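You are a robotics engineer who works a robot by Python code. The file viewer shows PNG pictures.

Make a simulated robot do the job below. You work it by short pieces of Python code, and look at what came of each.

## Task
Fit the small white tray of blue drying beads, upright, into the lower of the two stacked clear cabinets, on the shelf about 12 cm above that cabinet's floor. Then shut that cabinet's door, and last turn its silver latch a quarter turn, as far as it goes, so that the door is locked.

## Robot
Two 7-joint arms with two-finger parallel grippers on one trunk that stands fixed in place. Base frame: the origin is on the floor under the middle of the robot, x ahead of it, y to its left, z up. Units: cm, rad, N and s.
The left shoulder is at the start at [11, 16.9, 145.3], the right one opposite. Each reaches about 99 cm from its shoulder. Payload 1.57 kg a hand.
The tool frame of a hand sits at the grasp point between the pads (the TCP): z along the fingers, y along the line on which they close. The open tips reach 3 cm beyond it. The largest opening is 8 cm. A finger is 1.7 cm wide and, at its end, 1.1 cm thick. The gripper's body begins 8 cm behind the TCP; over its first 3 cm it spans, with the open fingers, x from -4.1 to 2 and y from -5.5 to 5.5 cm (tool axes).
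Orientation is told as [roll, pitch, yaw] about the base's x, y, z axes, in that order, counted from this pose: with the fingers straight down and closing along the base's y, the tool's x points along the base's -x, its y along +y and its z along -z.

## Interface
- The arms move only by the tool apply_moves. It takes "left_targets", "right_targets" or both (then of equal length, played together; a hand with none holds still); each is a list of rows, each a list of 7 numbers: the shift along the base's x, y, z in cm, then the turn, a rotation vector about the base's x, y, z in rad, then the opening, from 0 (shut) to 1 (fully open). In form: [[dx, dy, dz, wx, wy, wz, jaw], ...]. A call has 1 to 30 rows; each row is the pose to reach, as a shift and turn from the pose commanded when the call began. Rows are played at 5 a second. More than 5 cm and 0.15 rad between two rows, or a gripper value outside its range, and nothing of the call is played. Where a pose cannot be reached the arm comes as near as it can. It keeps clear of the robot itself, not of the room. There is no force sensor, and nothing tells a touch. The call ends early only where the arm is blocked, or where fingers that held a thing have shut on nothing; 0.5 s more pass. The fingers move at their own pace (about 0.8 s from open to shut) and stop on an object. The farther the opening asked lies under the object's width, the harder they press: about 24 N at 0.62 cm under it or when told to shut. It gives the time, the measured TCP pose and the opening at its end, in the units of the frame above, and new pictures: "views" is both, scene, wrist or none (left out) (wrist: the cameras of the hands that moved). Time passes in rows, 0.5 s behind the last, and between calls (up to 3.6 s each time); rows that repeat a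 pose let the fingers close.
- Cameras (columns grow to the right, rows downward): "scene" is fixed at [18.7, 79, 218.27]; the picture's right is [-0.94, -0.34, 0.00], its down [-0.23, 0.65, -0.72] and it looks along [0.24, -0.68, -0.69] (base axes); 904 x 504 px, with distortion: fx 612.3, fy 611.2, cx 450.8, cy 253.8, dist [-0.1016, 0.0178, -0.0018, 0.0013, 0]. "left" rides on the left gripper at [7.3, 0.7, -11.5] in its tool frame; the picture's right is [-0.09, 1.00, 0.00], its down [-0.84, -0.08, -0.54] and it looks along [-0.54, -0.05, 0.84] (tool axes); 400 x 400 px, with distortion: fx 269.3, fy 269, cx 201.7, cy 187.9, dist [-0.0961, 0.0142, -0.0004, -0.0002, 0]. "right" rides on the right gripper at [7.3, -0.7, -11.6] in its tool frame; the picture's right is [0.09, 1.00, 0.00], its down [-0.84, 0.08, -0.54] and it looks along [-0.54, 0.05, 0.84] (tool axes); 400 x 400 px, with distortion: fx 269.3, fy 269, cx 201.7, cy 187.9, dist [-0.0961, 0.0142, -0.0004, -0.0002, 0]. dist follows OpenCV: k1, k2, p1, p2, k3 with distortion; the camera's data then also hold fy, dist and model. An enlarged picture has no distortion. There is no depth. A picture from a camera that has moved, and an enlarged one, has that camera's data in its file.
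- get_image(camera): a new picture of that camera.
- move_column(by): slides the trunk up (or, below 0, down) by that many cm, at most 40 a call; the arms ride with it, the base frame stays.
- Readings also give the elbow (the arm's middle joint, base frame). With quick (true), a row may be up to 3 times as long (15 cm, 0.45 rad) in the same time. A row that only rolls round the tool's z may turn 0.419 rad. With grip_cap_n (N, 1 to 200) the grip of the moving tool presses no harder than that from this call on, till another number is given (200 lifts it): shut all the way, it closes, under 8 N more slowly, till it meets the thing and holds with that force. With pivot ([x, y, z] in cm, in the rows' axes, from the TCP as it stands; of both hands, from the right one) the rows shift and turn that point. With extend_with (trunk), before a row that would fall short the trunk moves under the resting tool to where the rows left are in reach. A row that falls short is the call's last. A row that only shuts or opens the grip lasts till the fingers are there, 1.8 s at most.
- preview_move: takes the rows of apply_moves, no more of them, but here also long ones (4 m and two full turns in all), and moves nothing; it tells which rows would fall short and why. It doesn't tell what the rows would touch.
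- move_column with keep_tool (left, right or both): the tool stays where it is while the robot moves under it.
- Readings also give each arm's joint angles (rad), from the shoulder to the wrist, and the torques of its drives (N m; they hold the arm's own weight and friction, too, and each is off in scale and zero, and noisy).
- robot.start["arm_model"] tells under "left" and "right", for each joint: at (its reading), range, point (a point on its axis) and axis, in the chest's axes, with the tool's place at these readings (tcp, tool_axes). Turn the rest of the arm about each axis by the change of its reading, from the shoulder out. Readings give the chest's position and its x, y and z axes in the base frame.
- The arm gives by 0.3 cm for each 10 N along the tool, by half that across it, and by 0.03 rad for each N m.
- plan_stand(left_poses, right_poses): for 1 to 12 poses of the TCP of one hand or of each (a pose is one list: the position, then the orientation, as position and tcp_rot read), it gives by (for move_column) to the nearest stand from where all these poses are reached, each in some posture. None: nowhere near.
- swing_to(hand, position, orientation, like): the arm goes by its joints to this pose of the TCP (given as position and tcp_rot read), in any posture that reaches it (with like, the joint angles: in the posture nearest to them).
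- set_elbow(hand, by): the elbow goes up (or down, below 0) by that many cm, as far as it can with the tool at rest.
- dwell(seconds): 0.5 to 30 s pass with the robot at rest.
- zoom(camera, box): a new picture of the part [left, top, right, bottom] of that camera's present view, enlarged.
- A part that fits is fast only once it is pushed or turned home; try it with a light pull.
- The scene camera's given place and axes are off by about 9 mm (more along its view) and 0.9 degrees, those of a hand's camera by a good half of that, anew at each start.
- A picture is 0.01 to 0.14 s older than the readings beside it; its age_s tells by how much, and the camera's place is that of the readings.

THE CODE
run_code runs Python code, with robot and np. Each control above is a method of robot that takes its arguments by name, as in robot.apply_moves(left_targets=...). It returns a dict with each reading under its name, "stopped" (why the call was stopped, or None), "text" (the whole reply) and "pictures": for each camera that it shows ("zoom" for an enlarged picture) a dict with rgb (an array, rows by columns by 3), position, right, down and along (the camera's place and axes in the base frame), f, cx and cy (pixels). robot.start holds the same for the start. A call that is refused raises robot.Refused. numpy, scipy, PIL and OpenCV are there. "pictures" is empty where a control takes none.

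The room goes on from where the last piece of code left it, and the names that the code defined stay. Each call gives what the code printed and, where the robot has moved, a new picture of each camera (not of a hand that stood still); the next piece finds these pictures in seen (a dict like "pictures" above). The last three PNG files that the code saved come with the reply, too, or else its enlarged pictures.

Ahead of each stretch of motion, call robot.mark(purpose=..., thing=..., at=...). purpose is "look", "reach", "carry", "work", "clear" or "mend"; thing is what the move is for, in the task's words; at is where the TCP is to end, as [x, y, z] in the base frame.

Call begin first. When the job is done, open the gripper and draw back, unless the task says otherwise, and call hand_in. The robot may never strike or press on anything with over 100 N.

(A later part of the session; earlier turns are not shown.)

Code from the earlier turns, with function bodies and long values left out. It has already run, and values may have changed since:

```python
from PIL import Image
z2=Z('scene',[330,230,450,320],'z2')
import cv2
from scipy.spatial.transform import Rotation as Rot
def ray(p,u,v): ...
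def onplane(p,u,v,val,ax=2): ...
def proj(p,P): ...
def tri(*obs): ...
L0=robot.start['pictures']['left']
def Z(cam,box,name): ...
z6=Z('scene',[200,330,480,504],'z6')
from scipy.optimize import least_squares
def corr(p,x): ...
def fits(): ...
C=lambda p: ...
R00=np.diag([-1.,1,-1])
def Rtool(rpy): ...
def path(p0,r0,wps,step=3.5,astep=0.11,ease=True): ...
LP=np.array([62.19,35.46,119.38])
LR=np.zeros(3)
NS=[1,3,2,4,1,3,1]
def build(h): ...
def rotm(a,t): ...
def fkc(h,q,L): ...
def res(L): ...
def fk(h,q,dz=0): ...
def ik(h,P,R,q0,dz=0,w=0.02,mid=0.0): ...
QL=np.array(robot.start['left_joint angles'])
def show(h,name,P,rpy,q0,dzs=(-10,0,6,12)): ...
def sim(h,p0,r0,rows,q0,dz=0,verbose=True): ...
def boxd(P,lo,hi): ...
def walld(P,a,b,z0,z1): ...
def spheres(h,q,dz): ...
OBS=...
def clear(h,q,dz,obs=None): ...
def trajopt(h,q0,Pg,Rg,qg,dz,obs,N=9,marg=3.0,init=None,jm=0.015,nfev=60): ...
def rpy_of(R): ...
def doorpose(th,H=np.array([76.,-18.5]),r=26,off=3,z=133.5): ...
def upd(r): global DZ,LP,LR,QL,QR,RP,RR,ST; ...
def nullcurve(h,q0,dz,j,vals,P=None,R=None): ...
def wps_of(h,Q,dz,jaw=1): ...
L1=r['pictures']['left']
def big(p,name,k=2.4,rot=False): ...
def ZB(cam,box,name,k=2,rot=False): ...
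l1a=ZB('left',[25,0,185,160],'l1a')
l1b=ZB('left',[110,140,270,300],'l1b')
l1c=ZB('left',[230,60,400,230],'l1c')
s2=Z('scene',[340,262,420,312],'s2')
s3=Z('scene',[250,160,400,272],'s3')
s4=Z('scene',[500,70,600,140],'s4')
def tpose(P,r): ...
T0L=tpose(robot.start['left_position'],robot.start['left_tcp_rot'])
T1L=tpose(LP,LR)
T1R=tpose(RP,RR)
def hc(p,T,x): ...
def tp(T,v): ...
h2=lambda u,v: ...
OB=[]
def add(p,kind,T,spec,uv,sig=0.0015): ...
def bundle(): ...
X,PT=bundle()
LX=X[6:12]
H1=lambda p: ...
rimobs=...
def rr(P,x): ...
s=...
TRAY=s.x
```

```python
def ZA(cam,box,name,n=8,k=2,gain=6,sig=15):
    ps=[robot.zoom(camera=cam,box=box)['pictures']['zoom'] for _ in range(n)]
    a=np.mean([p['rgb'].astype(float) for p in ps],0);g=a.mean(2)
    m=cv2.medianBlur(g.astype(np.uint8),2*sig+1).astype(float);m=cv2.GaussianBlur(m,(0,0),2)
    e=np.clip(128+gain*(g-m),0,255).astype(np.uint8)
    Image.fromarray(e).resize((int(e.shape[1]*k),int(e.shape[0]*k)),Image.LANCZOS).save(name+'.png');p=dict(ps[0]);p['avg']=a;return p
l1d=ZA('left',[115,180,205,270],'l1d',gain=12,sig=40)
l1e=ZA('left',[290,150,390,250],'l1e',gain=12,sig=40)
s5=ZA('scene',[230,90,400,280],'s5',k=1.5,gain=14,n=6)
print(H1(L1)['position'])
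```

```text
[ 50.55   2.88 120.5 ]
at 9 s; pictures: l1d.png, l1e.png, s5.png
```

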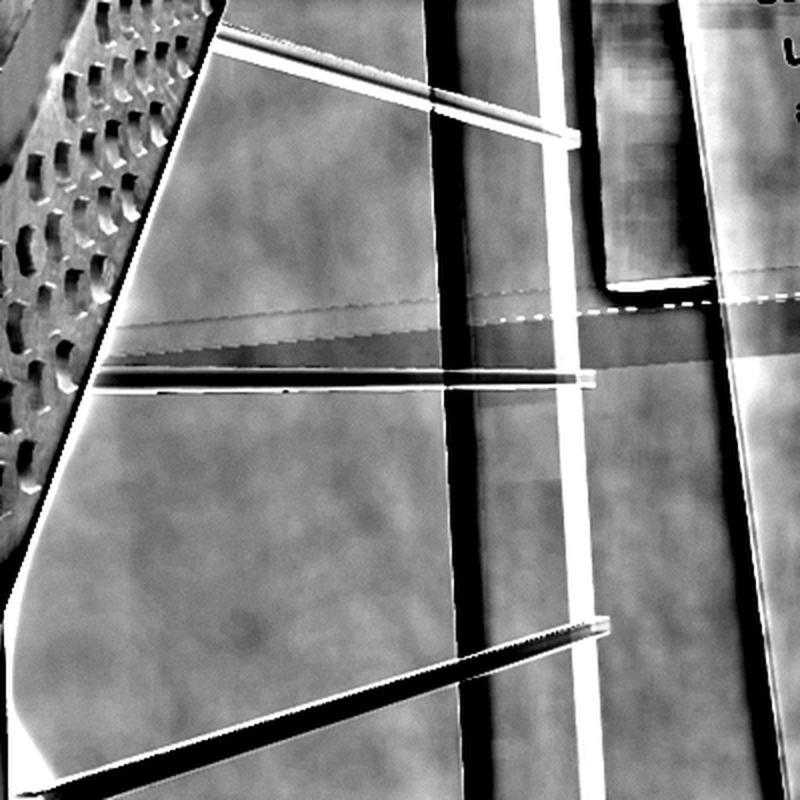

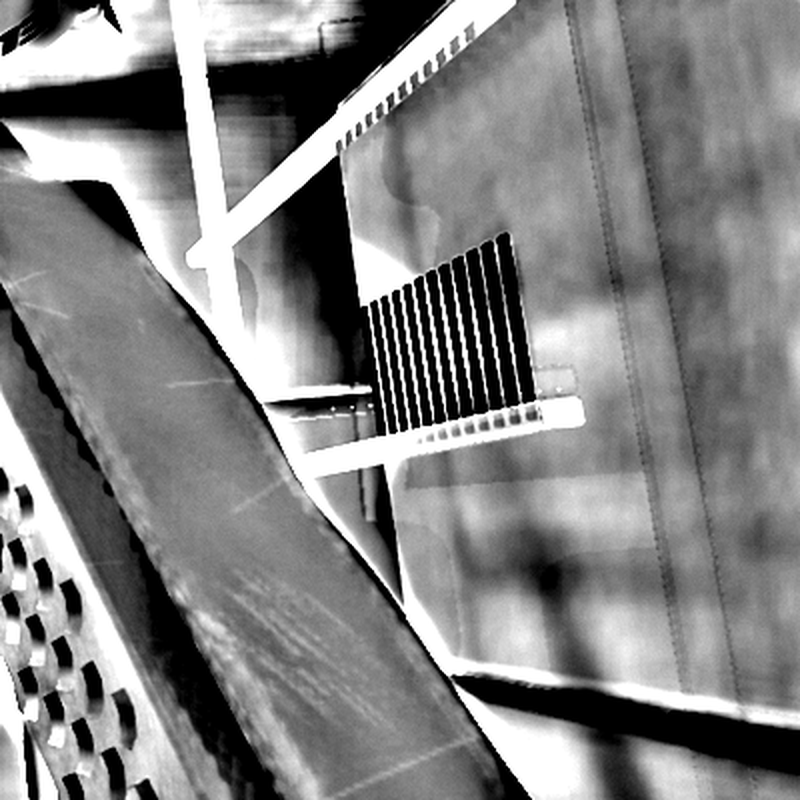

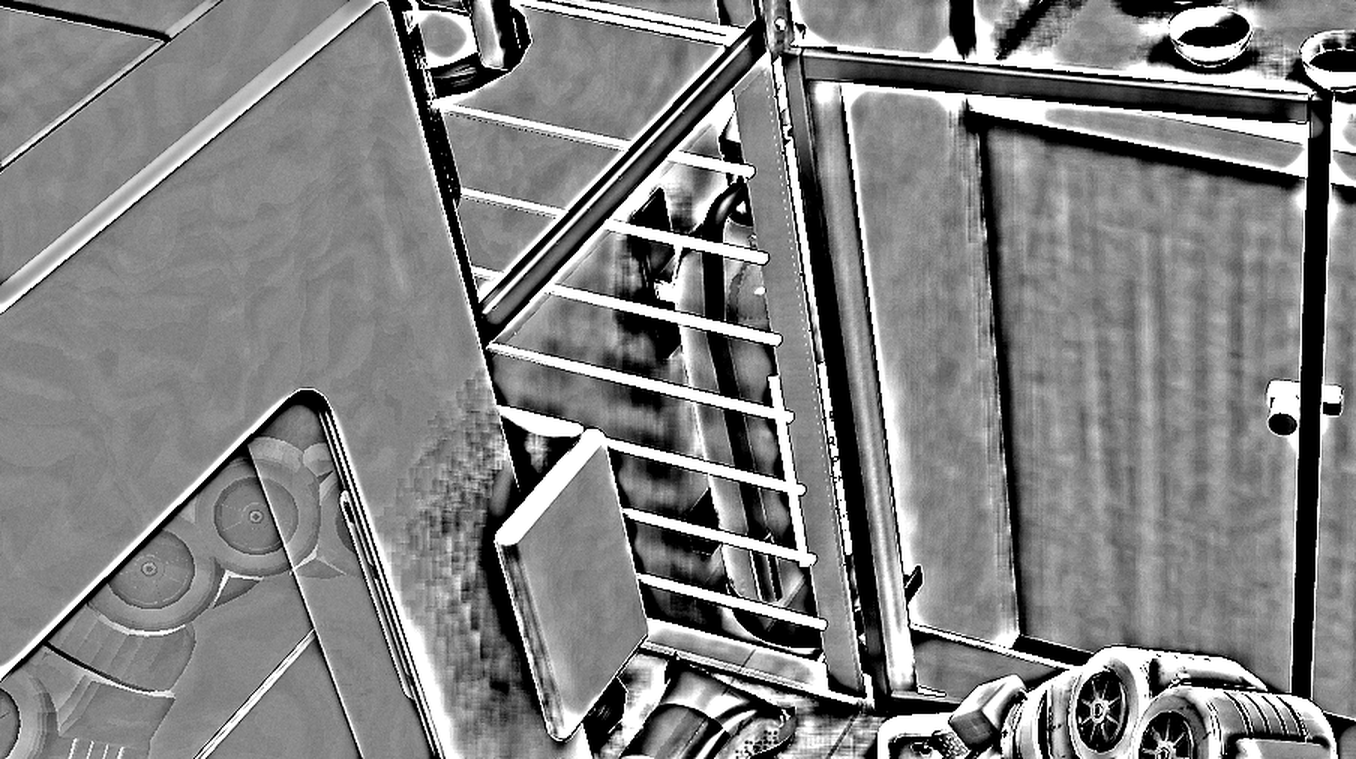

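```python
def ZA2(cam,box,name,lo,hi,n=10,k=1.5):
    ps=[robot.zoom(camera=cam,box=box)['pictures']['zoom'] for _ in range(n)]
    a=np.mean([p['rgb'].astype(float) for p in ps],0);g=a.mean(2)
    gx=cv2.GaussianBlur(g,(0,0),0.8)-cv2.GaussianBlur(g,(0,0),2.5)
    e=np.clip(128+60*gx,0,255).astype(np.uint8)
    Image.fromarray(e).resize((int(e.shape[1]*k),int(e.shape[0]*k)),Image.LANCZOS).save(name+'.png');p=dict(ps[0]);p['avg']=a;return p
s6=ZA2('scene',[260,120,360,200],'s6',0,0)
s7=ZA2('scene',[270,180,370,260],'s7',0,0)
l1f=ZA('left',[150,240,220,300],'l1f',gain=12,sig=40)
for i in range(1,8): print(i,1.5*proj(C(s6),[[78.3,-14.8,108+5.52*i],[78.3,-8,108+5.52*i]]).ravel(),1.5*proj(C(s7),[[78.3,-14.8,108+5.52*i],[78.3,-8,108+5.52*i]]).ravel())
```

```text
1 [1059.91 1195.99  940.19 1369.49] [965.51 634.14 844.51 809.5 ]
2 [1035.41 1041.28  911.62 1214.55] [940.75 477.76 815.63 652.9 ]
3 [1009.57  878.13  881.44 1050.88] [914.63 312.86 785.12 487.47]
4 [982.29 705.82 849.5  877.71] [887.05 138.71 752.85 312.44]
5 [953.42 523.58 815.66 694.2 ] [857.88 -45.5  718.64 126.95]
6 [922.85 330.5  779.74 499.38] [ 826.98 -240.65  682.33  -69.95]
7 [890.4  125.59 741.53 292.19] [ 794.18 -447.76  643.71 -279.37]
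at 9 s; pictures: s6.png, s7.png, l1f.png
```

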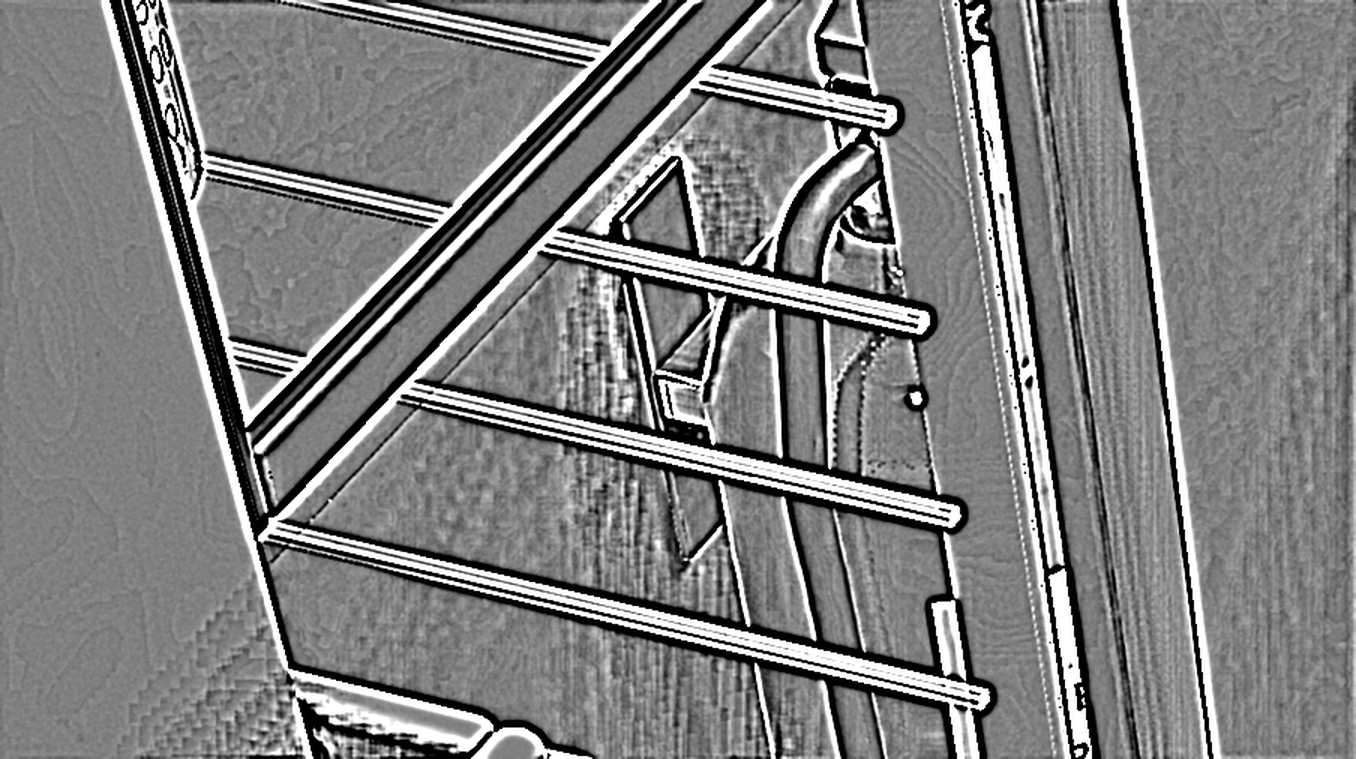

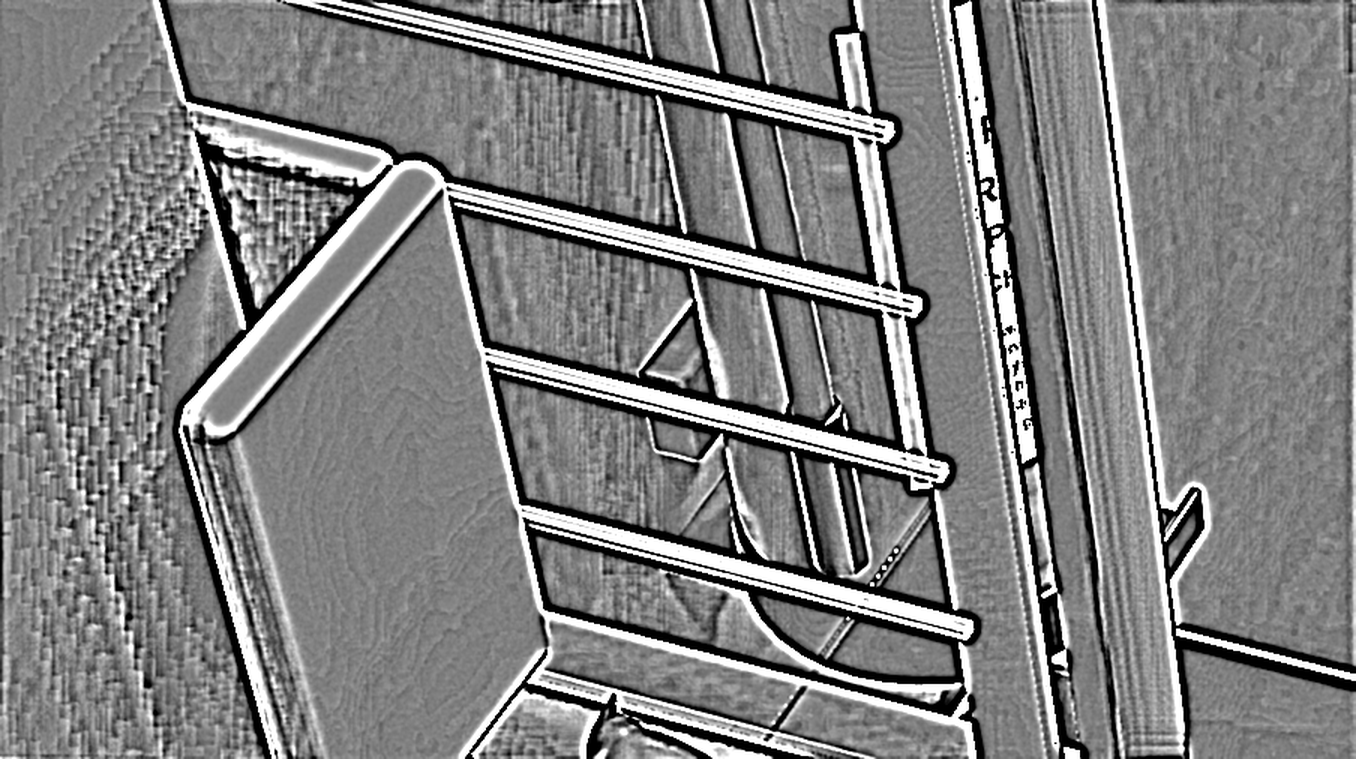

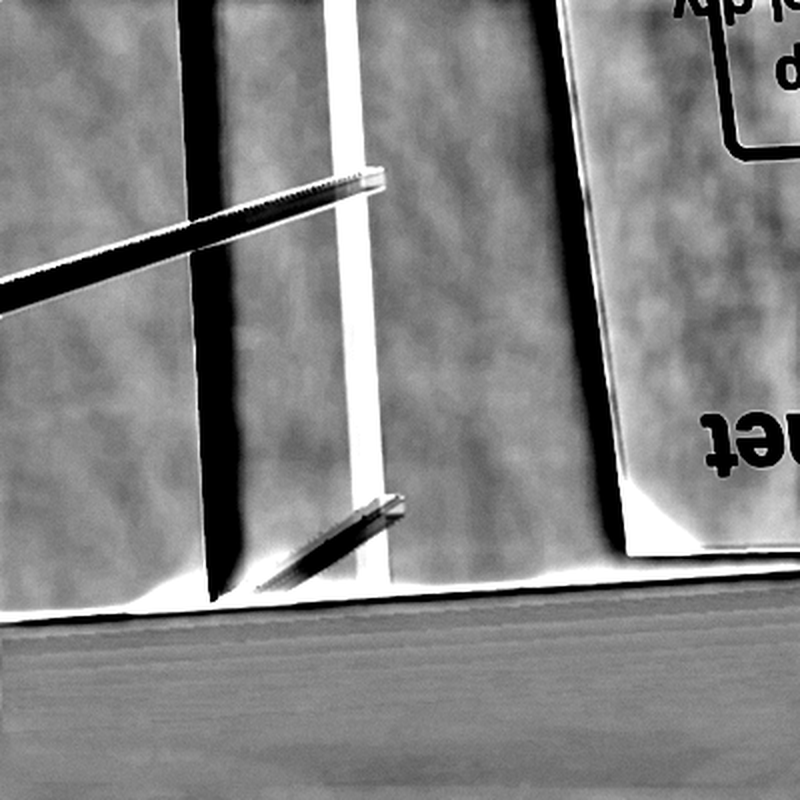

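```python
blue=[(C(s2),[(334,160),(328,320),(355,131),(415,129)]),(C(z2),[(470,265),(470,320),(410,249)]),(H1(l1a),[h2(*a) for a in [(210,489),(300,521),(455,558),(560,497),(690,421)]])]
def bx(x): return np.r_[TRAY[:3],TRAY[3]-2*x[0],TRAY[4]-2*x[1],0.3]
s=least_squares(lambda x:[rr(onplane(p,u,v,x[2]),bx(x)) for p,uv in blue for u,v in uv],[.5,.5,108]);print(s.x,s.fun)
l1g=ZB('left',[130,40,190,100],'l1g')
l1h=ZB('left',[25,65,75,115],'l1h')
s8=Z('scene',[358,264,402,284],'s8')
```

```text
[  0.93   0.96 108.14] [ 0.04  0.02  0.05  0.03 -0.08 -0.07  0.07 -0.11 -0.04  0.03  0.04  0.03]
at 9 s; pictures: l1g.png, l1h.png, s8.png
```

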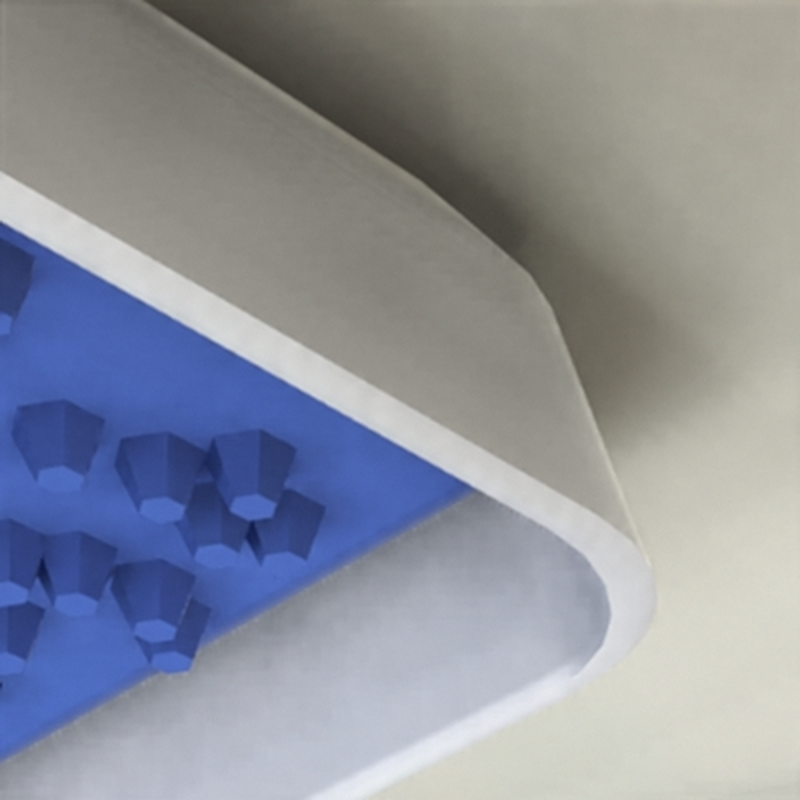

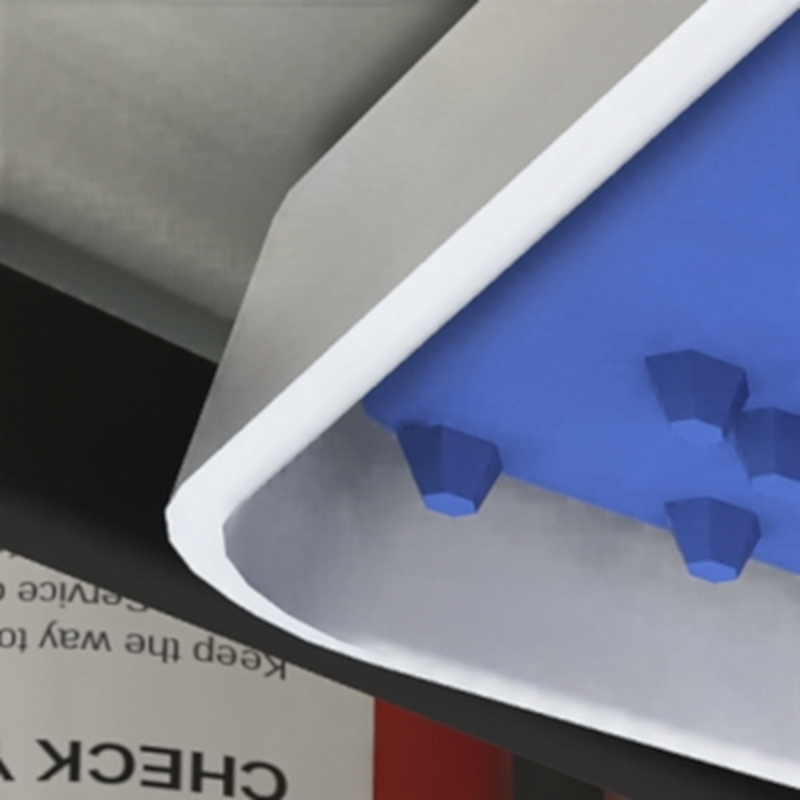

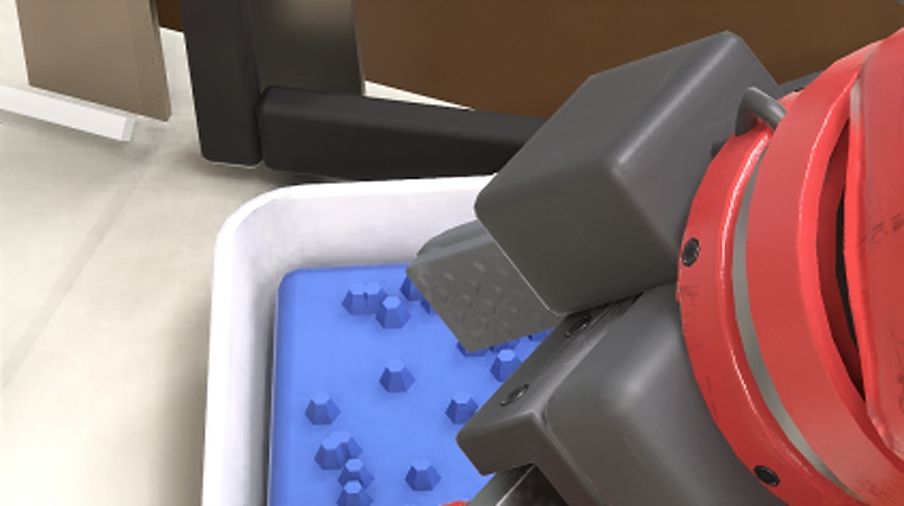

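```python
def Rg_(yaw,lean,pitch): return Rot.from_euler('z',yaw).as_matrix()@Rot.from_euler('x',-lean).as_matrix()@Rot.from_euler('y',-pitch).as_matrix()@R00
ya=TRAY[2];ex=np.array([np.cos(ya),np.sin(ya),0]);ey=np.array([-np.sin(ya),np.cos(ya),0])
LEAN=np.radians(14);PITCH=np.radians(30)
RG=Rg_(ya,LEAN,PITCH)
rimmid=np.r_[TRAY[:2],TRAY[6]]+ey*(TRAY[4]/2-0.15)
wup=ey*np.sin(LEAN)+np.array([0,0,np.cos(LEAN)])
tipc=rimmid-0.7*wup+0.3*ex
PG=tipc-3*RG[:,2];print(PG,rpy_of(RG))
PRE=PG+3.2*wup
OBS['bench']=lambda P:boxd(P,[61,-20,0],[130,120,107.2]);OBS['tray']=lambda P:boxd(P,[62.5,-15.5,104],[73.5,-2.8,109.3]);OBS['door']=lambda P:walld(P,[75,-15.3],[48,-20],107,154)
rows=path(LP,LR,[(PRE,rpy_of(RG),0.33)])
n=len(rows)
for i,r_ in enumerate(rows): r_[6]=float(max(0.33,1-0.67*(i+1)/(n-3)))
o=sim('left',LP,LR,rows,QL,DZ);print([clear('left',q,DZ) for q,_,_ in o][-1],min(min(clear('left',q,DZ).values()) for q,_,_ in o))
print(robot.preview_move(left_targets=rows)['text'])
RP_=Rg_(0.05,LEAN,PITCH)
full=path(LP,LR,[(PRE,rpy_of(RG),0.33),(PG,rpy_of(RG),0.33),(PG+[1,1,7],rpy_of(Rg_(0.33,LEAN,PITCH)),0.33),([67,-0.5,125.5],rpy_of(Rg_(0.15,LEAN,PITCH)),0.33),([83,1,125.5],rpy_of(RP_),0.33),([84,1,123],rpy_of(RP_),0.33)])
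print(len(full),robot.preview_move(left_targets=full)['text']);o=sim('left',LP,LR,full,QL,DZ)
```

```text
[ 64.45  -4.23 111.11] [-0.28 -0.51  0.55]
[ 64.39  -1.05 117.91] [-0.54  0.14  0.5   0.54  0.66 -0.56  0.78] 0.0 elb [ 37.19  17.14 125.98] wr [ 44.1    4.68 134.05]
[ 64.35  -1.37 117.43] [-0.58  0.15  0.49  0.54  0.64 -0.58  0.85] 0.0 elb [ 37.48  16.07 125.96] wr [ 44.41   3.74 134.14]
[ 64.32  -1.75 116.85] [-0.62  0.15  0.48  0.52  0.61 -0.59  0.92] 0.0 elb [ 37.82  14.8  125.97] wr [ 44.86   2.66 134.26]
[ 64.27  -2.17 116.23] [-0.66  0.16  0.47  0.51  0.58 -0.61  1.  ] 0.0 elb [ 38.18  13.47 126.01] wr [ 45.44   1.57 134.39]
[ 64.23  -2.59 115.61] [-0.7   0.17  0.46  0.5   0.55 -0.62  1.07] 0.0 elb [ 38.53  12.18 126.08] wr [ 46.1    0.56 134.52]
[ 64.19  -2.97 115.03] [-0.73  0.18  0.45  0.48  0.53 -0.64  1.13] 0.0 elb [ 38.86  11.04 126.17] wr [ 46.77  -0.29 134.64]
[ 64.16  -3.29 114.55] [-0.75  0.19  0.44  0.47  0.51 -0.64  1.19] 0.0 elb [ 39.13  10.12 126.27] wr [ 47.38  -0.95 134.72]
[ 64.14  -3.52 114.21] [-0.77  0.2   0.43  0.46  0.5  -0.65  1.22] 0.0 elb [ 39.33   9.51 126.35] wr [ 47.84  -1.37 134.77]
{'bench': 3.0, 'oven': 15.3, 'ohandle': 21.2, 'cab': 6.8, 'door': 7.1, 'tray': 2.9} 2.9
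every row is in reach
22 every row is in reach
[ 64.36  -0.89 118.23] [-0.54  0.15  0.5   0.55  0.67 -0.57  0.81] 0.0 elb [ 37.4   17.02 126.32] wr [ 44.18   4.63 134.55]
[ 64.3   -1.   118.16] [-0.57  0.16  0.49  0.54  0.66 -0.59  0.88] 0.0 elb [ 37.86  16.   126.66] wr [ 44.58   3.81 135.15]
[ 64.25  -1.18 118.  ] [-0.6   0.17  0.48  0.53  0.64 -0.62  0.96] 0.0 elb [ 38.34  14.88 126.99] wr [ 45.09   2.94 135.71]
[ 64.21  -1.42 117.74] [-0.64  0.18  0.47  0.52  0.63 -0.63  1.03] 0.0 elb [ 38.79  13.74 127.27] wr [ 45.69   2.08 136.17]
[ 64.18  -1.74 117.33] [-0.67  0.19  0.47  0.5   0.61 -0.65  1.1 ] 0.0 elb [ 39.16  12.64 127.45] wr [ 46.32   1.25 136.45]
[ 64.15  -2.13 116.76] [-0.7   0.19  0.46  0.49  0.58 -0.66  1.15] 0.0 elb [ 39.43  11.61 127.48] wr [ 46.93   0.48 136.47]
[ 64.14  -2.59 116.01] [-0.73  0.2   0.45  0.48  0.56 -0.66  1.19] 0.0 elb [ 39.56  10.72 127.31] wr [ 47.43  -0.24 136.18]
[ 64.14  -3.11 115.06] [-0.75  0.2   0.44  0.46  0.53 -0.65  1.22] 0.0 elb [ 39.51   9.98 126.89] wr [ 47.76  -0.9  135.53]
[ 64.17  -3.71 113.53] [-0.78  0.19  0.43  0.45  0.49 -0.64  1.23] 0.0 elb [ 39.18   9.38 125.98] wr [ 47.89  -1.58 134.13]
[ 64.56  -4.2  111.35] [-0.81  0.18  0.42  0.43  0.44 -0.62  1.21] 0.0 elb [ 38.79   8.8  124.69] wr [ 48.28  -2.14 132.05]
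[ 65.01  -3.78 114.71] [-0.77  0.2   0.43  0.45  0.51 -0.64  1.16] 0.0 elb [ 39.8    9.39 126.79] wr [ 48.7   -1.19 135.24]
[ 65.53  -3.11 118.64] [-0.72  0.23  0.45  0.46  0.6  -0.66  1.1 ] 0.0 elb [ 40.97  10.25 129.38] wr [ 49.22   0.24 138.97]
[ 66.06  -1.89 122.58] [-0.66  0.26  0.47  0.46  0.73 -0.68  1.  ] 0.0 elb [ 42.1   11.96 132.2 ] wr [ 49.86   2.57 142.73]
[ 66.74  -0.69 125.32] [-0.64  0.29  0.5   0.45  0.84 -0.68  0.91] 0.0 elb [ 42.81  13.52 134.46] wr [ 50.73   4.73 145.38]
[ 68.22  -0.16 125.5 ] [-0.64  0.3   0.49  0.43  0.81 -0.67  0.8 ] 0.0 elb [ 43.41  13.41 134.58] wr [ 52.21   5.5  145.53]
[ 71.19   0.25 125.5 ] [-0.66  0.32  0.45  0.38  0.68 -0.65  0.64] 0.0 elb [ 44.63  11.97 134.87] wr [ 55.09   5.82 145.56]
[ 74.76   0.57 125.5 ] [-0.65  0.37  0.39  0.32  0.51 -0.62  0.47] 0.01 elb [ 46.34   9.99 135.86] wr [ 58.6    5.91 145.7 ]
[ 78.15   0.8  125.5 ] [-0.6   0.42  0.31  0.25  0.35 -0.58  0.33] 0.01 elb [ 48.24   8.52 137.58] wr [ 62.05   5.96 145.93]
[ 80.85   0.94 125.5 ] [-0.51  0.46  0.23  0.19  0.23 -0.53  0.27] 0.01 elb [ 49.94   7.99 139.59] wr [ 64.87   6.04 146.18]
[ 82.61   1.   125.5 ] [-0.42  0.49  0.17  0.14  0.16 -0.49  0.24] 0.01 elb [ 51.14   8.06 141.4 ] wr [ 66.75   6.1  146.38]
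[ 83.5   1.  124.8] [-0.36  0.51  0.13  0.1   0.14 -0.46  0.24] 0.01 elb [ 51.74   8.29 142.1 ] wr [ 67.73   6.11 145.83]
[ 84.   1. 123.] [-0.32  0.51  0.1   0.08  0.13 -0.44  0.25] 0.01 elb [ 52.07   8.52 141.67] wr [ 68.32   6.11 144.17]
at 9 s; pictures: scene
```

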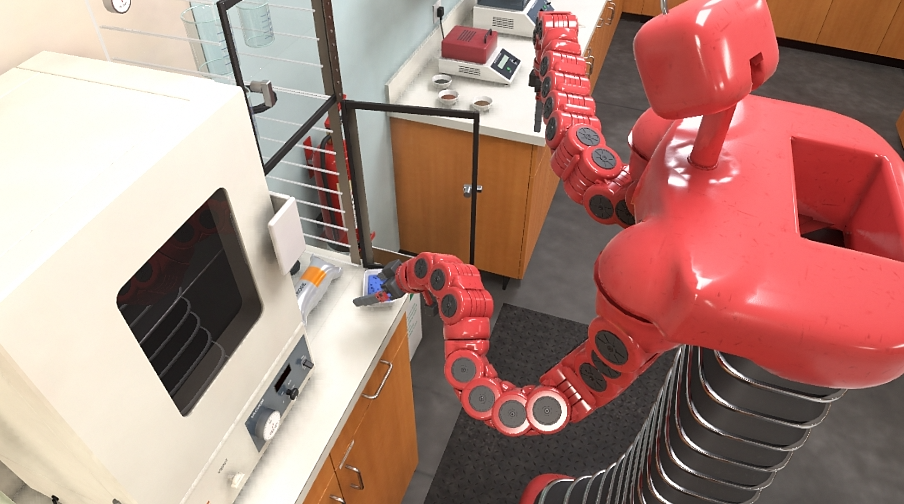

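```python
PITCH=np.radians(33);RG=Rg_(ya,LEAN,PITCH);PG=tipc-3*RG[:,2];PRE=PG+2.8*wup
rows=path(LP,LR,[(PRE,rpy_of(RG),0.33)]);n=len(rows)
for i,r_ in enumerate(rows): r_[6]=float(max(0.3,1-0.7*(i+1)/(n-3)))
robot.mark(purpose='reach',thing='small white tray of blue drying beads',at=list(map(float,PG)))
r=robot.apply_moves(left_targets=rows,views='both');upd(r);print(r['text'],PRE,rpy_of(RG))
L2=r['pictures']['left'];T2L=tpose(LP,LR);W2=r['left_grip_width']
l2a=ZB('left',[60,40,260,240],'l2a')
s9=Z('scene',[345,265,425,315],'s9')
```

```text
t: 11.6
left_position: [64.01, -3.79, 113.91]
left_tcp_rot: [-0.291, -0.562, 0.565]
left_grip_width: 2.44
left_joint angles: [-0.752, 0.178, 0.387, 0.478, 0.363, -0.651, 1.218]
left_joint torques: [-0.35, 10.46, 4.26, 2.77, -0.73, 0.27, 0.0]
left_elbow: [38.13, 8.65, 124.69]
right_position: [43.73, -64.14, 129.82]
right_tcp_rot: [0.002, 0.002, 0.0]
right_grip_width: 8.01
right_joint angles: [0.346, 0.639, 0.394, 0.047, -0.269, -0.665, -1.216]
right_joint torques: [1.82, 10.9, -2.31, 4.42, -0.08, -0.11, -0.18]
right_elbow: [36.77, -45.83, 152.42]
left joints allow a turn about the tool's z of: [4.363, -2.443]
trunk travel left (down, up): [-87.7, 1.3]
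chest position: [0.41, -0.18, 148.29]
chest axes: [[1.0, 0.0, -0.0027], [0.0, 1.0, 0.0015], [0.0027, -0.0015, 1.0]] [ 64.06  -3.68 113.75] [-0.29 -0.56  0.57]
at 12 s; pictures: scene, left, l2a.png, s9.png
```

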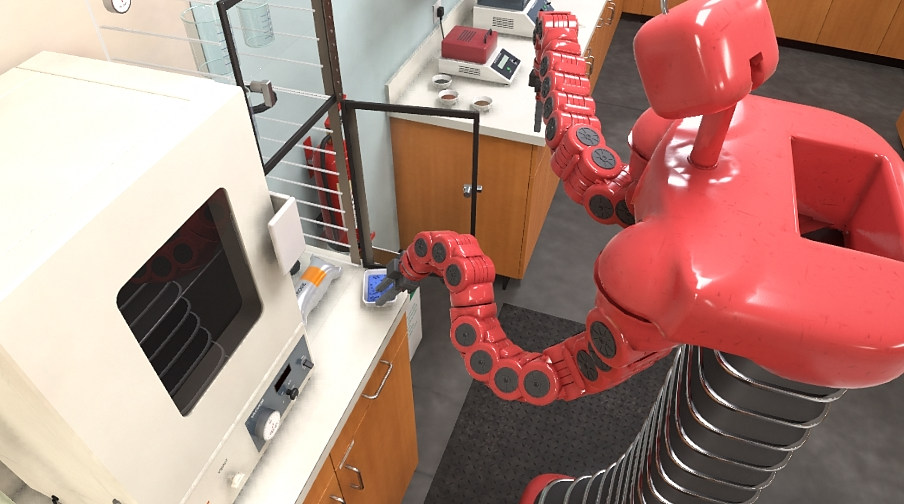

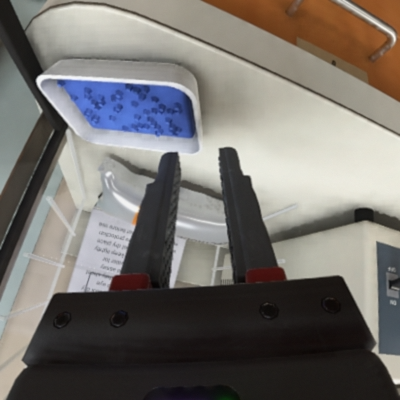

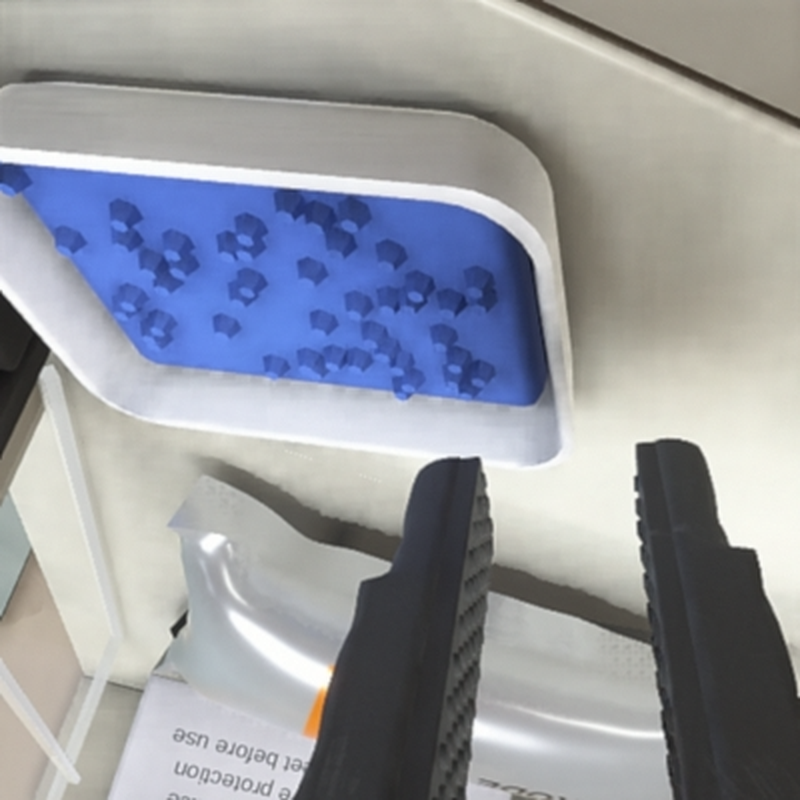

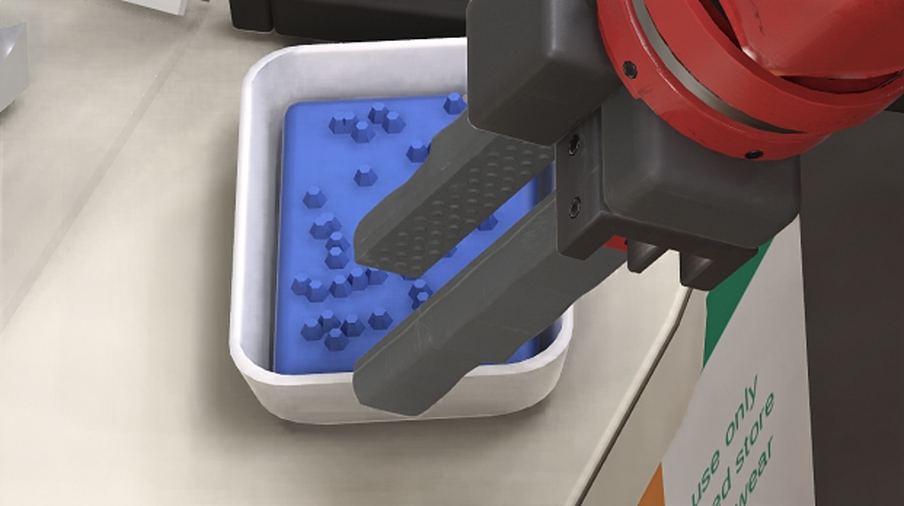

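```python
for n_,b in [('b1',(9,190)),('b2',(65,250)),('b3',(222,334)),('b4',(272,375)),('b5',(402,395)),('pc',(168,525))]: add(l2a,'l',T2L,n_,h2(*b),0.003)
add(s9,'s',None,tp(T2L,[0,-1.22,3]),(386,270))
add(l2a,'l',T2L,('rail',1,0,1),h2(74,778),0.003)
X,PT=bundle();SX=X[:6];LX=X[6:12]
H2=lambda p:hc(p,T2L,LX)
rimobs=[(C(z2),rimobs[0][1]),(C(s2),rimobs[1][1]),(H1(l1a),rimobs[2][1]),(H2(l2a),[h2(*a) for a in [(50,152),(250,168),(440,184),(557,285),(572,420),(450,463),(200,428),(40,335)]]),(C(s9),[(230,340),(290,385),(340,383),(510,372),(572,330)])]
s=least_squares(lambda x:[rr(onplane(p,u,v,x[6]),x) for p,uv in rimobs for u,v in uv],TRAY,loss='soft_l1',f_scale=0.1);TRAY=s.x
print(TRAY,np.degrees(TRAY[2]),s.fun)
print(2*proj(H2(l2a),[tp(T2L,[a,b,3]) for a in(.85,-.85) for b in (-1.22,1.22)]))
for zb in (106.5,107,107.5):
    print(zb,'edge',[onplane(C(z6),u,v,zb) for u,v in [(573,55)]],onplane(C(s9),600,440,zb),onplane(H1(l1a),*h2(200,40),zb),onplane(H2(l2a),*h2(660,68),zb))
```

```text
scene [-0.25 -0.6  -0.62] [ 0.75  0.31 -0.  ] left [ 0.66  0.25 -0.97] [ 0.03 -0.01  0.13] right [ 0.  0. -0.] [0. 0. 0.]
cab [ 78.22 -14.94 108.16   5.55  23.45  26.42  -0.01] -0.5319128276971781 [0.12 0.1  0.11 0.03 0.24 0.13 0.01]
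[ 0.9 -1.8 -0.4  1.1 -0.2  0.   1.5 -0.9 -0.7  0.9  1.9 -0.1  0.4 -0.1  0.  -0.1  0.   0.   0.2  0.1  0.1  0.   0.1 -0.4  0.1  0.2 -0.   0.5 -0.
 -0.3 -0.3  0.3  0.3 -0.4  0.1 -0.4 -0.2 -0.1  0.2  1.1 -0.1  0.5 -0.1 -0.4 -0.  -0.1 -0.1 -0.5 -0.2 -0.5 -0.2 -0.5 -0.1 -0.2 -0.1 -0.1 -0.2  0.3
 -0.2 -0.3  0.  -0.2 -0.  -0.1 -0.  -0.   0.  -0.   0.1  0.4 -0.2  0.3 -0.4  0.6 -0.2  0.7  0.1  0.5  0.1  0.1 -0.2  0.6  0.   0.1 -0.4  1.3  0.3
 -0.3]
{'b1': array([ 67.35, -14.23, 108.48]), 'b2': array([ 68.57, -13.44, 108.48]), 'b3': array([ 69.66, -10.54, 108.42]), 'b4': array([ 70.5 ,  -9.47, 108.44]), 'b5': array([ 69.62,  -6.81, 108.42]), 'dh': array([61.96, 15.01, 99.05]), 'pc': array([ 79.32, -11.75, 109.08]), 'vent': array([ 69.25,  47.5 , 116.2 ])}
[ 67.97  -9.36   0.41   8.06  11.11   1.52 109.04] 23.56197714104031 [-0.02  0.02 -0.01  0.01 -0.02 -0.04 -0.03  0.01 -0.05 -0.02 -0.03  0.    0.   -0.02 -0.06 -0.03 -0.01 -0.05 -0.06 -0.02  0.02 -0.01 -0.03 -0.06
  0.03  0.05  0.09  0.16  0.01  0.01  0.14  0.1   0.05 -0.02  0.2   0.25  0.16  0.07  0.09  0.09  0.06 -0.02 -0.08 -0.22 -0.12 -0.01 -0.05 -0.03
 -0.11 -0.05]
[[491.35 456.73]
 [636.97 444.04]
 [504.43 544.49]
 [642.71 533.05]]
106.5 edge [array([ 61.15,   6.52, 106.5 ])] [ 61.69  -6.12 106.5 ] [ 61.44  -8.01 106.5 ] [ 61.39  -4.74 106.5 ]
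107 edge [array([ 60.96,   6.84, 107.  ])] [ 61.5   -5.74 107.  ] [ 61.04  -7.63 107.  ] [ 60.98  -4.83 107.  ]
107.5 edge [array([ 60.76,   7.16, 107.5 ])] [ 61.3   -5.36 107.5 ] [ 60.65  -7.24 107.5 ] [ 60.57  -4.92 107.5 ]
at 12 s; pictures: none, as the robot has not moved
```

```python
ya=TRAY[2];ex=np.array([np.cos(ya),np.sin(ya),0]);ey=np.array([-np.sin(ya),np.cos(ya),0])
a=onplane(H2(l2a),*h2(548+5,300),109.15);b=onplane(H2(l2a),*h2(563+5,410),109.15)
c0=np.r_[TRAY[:2],109.15];print((a-c0)@ey,(b-c0)@ey,TRAY[4]/2-.15)
dy=0.5*(((a+b)/2-c0)@ey)+0.5*(TRAY[4]/2-.15)
tipc=c0+ey*dy-0.75*wup+0.3*ex;PG=tipc-3*RG[:,2];print(PG)
CMD={'left':(PRE.copy(),rpy_of(RG))}
def go(h,wps,views='both',hold=0,**kw):
    p0,r0=CMD[h];rows=path(p0,r0,wps,**{k:kw.pop(k) for k in('step','astep','ease') if k in kw})
    return play(h,rows,views=views,**kw)
def play(h,rows,**kw):
    p0,r0=CMD[h]
    r=robot.apply_moves(**{h+'_targets':rows},**kw);upd(r)
    CMD[h]=(p0+rows[-1][:3],(Rot.from_rotvec(rows[-1][3:6])*Rot.from_euler('xyz',r0)).as_euler('xyz'))
    print('stopped:',r['stopped'],'| t',r['t'],r[h+'_position'],r[h+'_tcp_rot'],'grip',r[h+'_grip_width'],'cmd',CMD[h],'\n q',r[h+'_joint angles'],'tau',r[h+'_joint torques'],'elbow',r[h+'_elbow'])
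    return r
rows=path(*CMD['left'],[(PG,rpy_of(RG),0.3)],step=0.9)
rows+=[rows[-1][:6]+[0.3],rows[-1][:6]+[0.0]]
robot.mark(purpose='reach',thing='small white tray of blue drying beads',at=list(map(float,PG)))
r=play('left',rows,views='both');T3L=tpose(LP,LR)
l3a=ZB('left',[10,40,260,290],'l3a')
s10=Z('scene',[345,265,425,315],'s10')
```

```text
5.543221558131353 5.518841311858652 5.405309946098357
[ 64.39  -4.49 110.86]
stopped: None | t 13.9 [64.15, -4.68, 112.04] [-0.307, -0.57, 0.58] grip 0.01 cmd (array([ 64.39,  -4.49, 110.86]), array([-0.29, -0.56,  0.57])) 
 q [-0.799, 0.169, 0.384, 0.456, 0.318, -0.618, 1.236] tau [-0.01, -12.4, -2.01, -15.84, 1.29, -6.44, -0.02] elbow [37.55, 8.24, 123.24]
at 14 s; pictures: scene, left, l3a.png, s10.png
```

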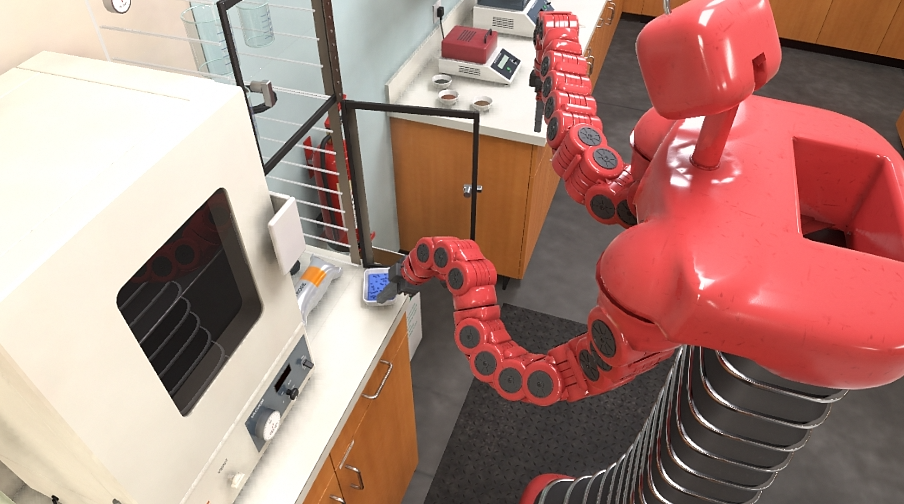

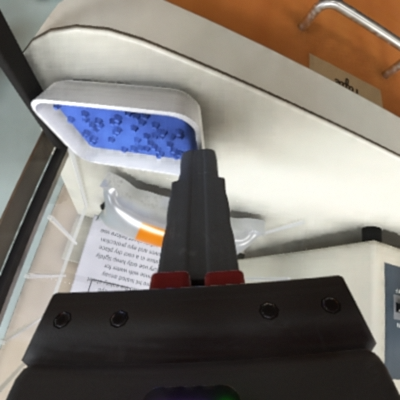

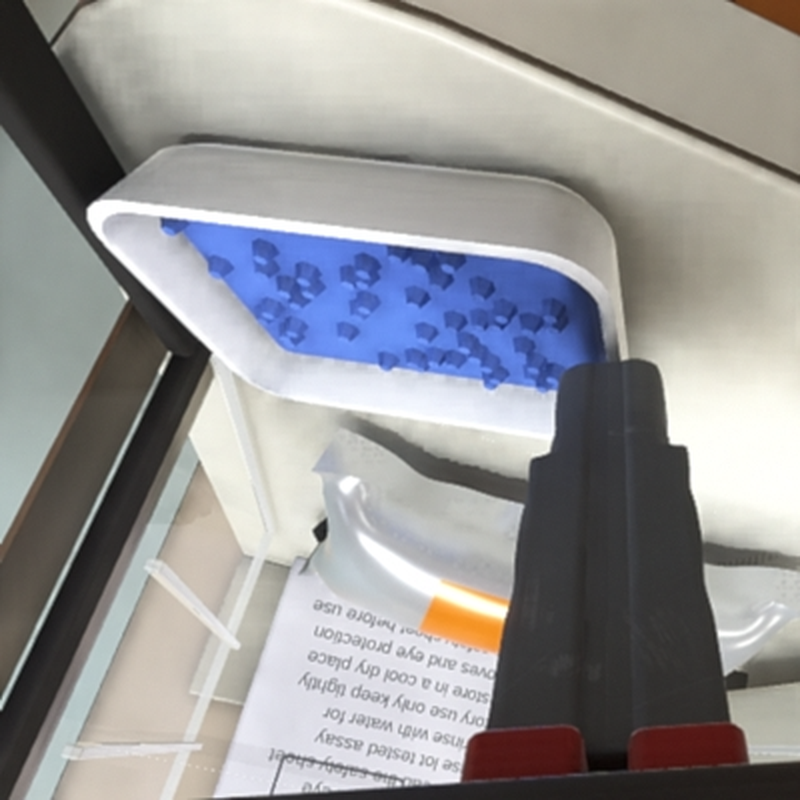

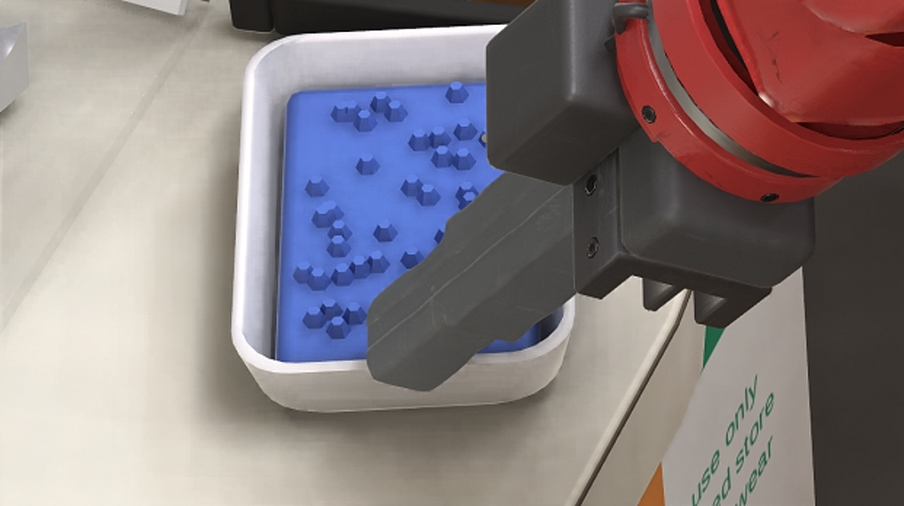

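```python
l3b=ZB('left',[165,110,235,180],'l3b')
s11=Z('scene',[366,292,400,311],'s11')
H3=lambda p:hc(p,T3L,LX)
for n_,a,b in [('b2',(457,87),(216,274)),('b3',(367,161),(345,338)),('b4',(317,181),(385,368)),('b5',(303,267),(490,384))]:
    print(n_,tri((C(s10),*a),(H3(l3a),*h2(*b))),PT[n_])
print([tp(T3L,[a,0,3]) for a in(.85,-.85)])
print(proj(C(s11),[tp(T3L,[a,0,3]) for a in(.85,-.85)]),2*proj(H3(l3b),[tp(T3L,[a,0,3]) for a in(.85,-.85)]))
def jac(h,q,dz):
    a,R=fk(h,q,dz);J=np.zeros((6,7))
    for i in range(7):
        d=np.zeros(7);d[i]=1e-5;b,R2=fk(h,q+d,dz);J[:3,i]=(b[-1]-a[-1])/1e-3;J[3:,i]=Rot.from_matrix(R2@R.T).as_rotvec()/1e-5
    return J
dt=np.array(r['left_joint torques'])-[-0.35,10.46,4.26,2.77,-0.73,0.27,0.0];J=jac('left',QL,DZ)
for sc in (np.ones(7),np.array(NS)):
    F=np.linalg.lstsq(J[:3].T/sc[:,None],dt,rcond=None);print(F[0],F[1])
```

```text
b2 (array([ 68.67, -13.81, 108.45]), [0.02, 0.02]) [ 68.57 -13.44 108.48]
b3 (array([ 69.73, -10.87, 108.42]), [0.0, 0.0]) [ 69.66 -10.54 108.42]
b4 (array([ 70.56,  -9.81, 108.47]), [0.0, 0.0]) [ 70.5   -9.47 108.44]
b5 (array([ 69.7 ,  -7.19, 108.38]), [0.04, 0.04]) [ 69.62  -6.81 108.42]
[array([ 65.34,  -4.98, 109.17]), array([ 66.54,  -4.2 , 110.09])]
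[[447.42 240.15]
 [352.95 217.8 ]] [[399.71 478.87]
 [428.37 742.86]]
[  0.48  -0.05 -15.43] [0.91]
[ 17.22  -0.97 -54.02] [23.65]
at 14 s; pictures: l3b.png, s11.png
```

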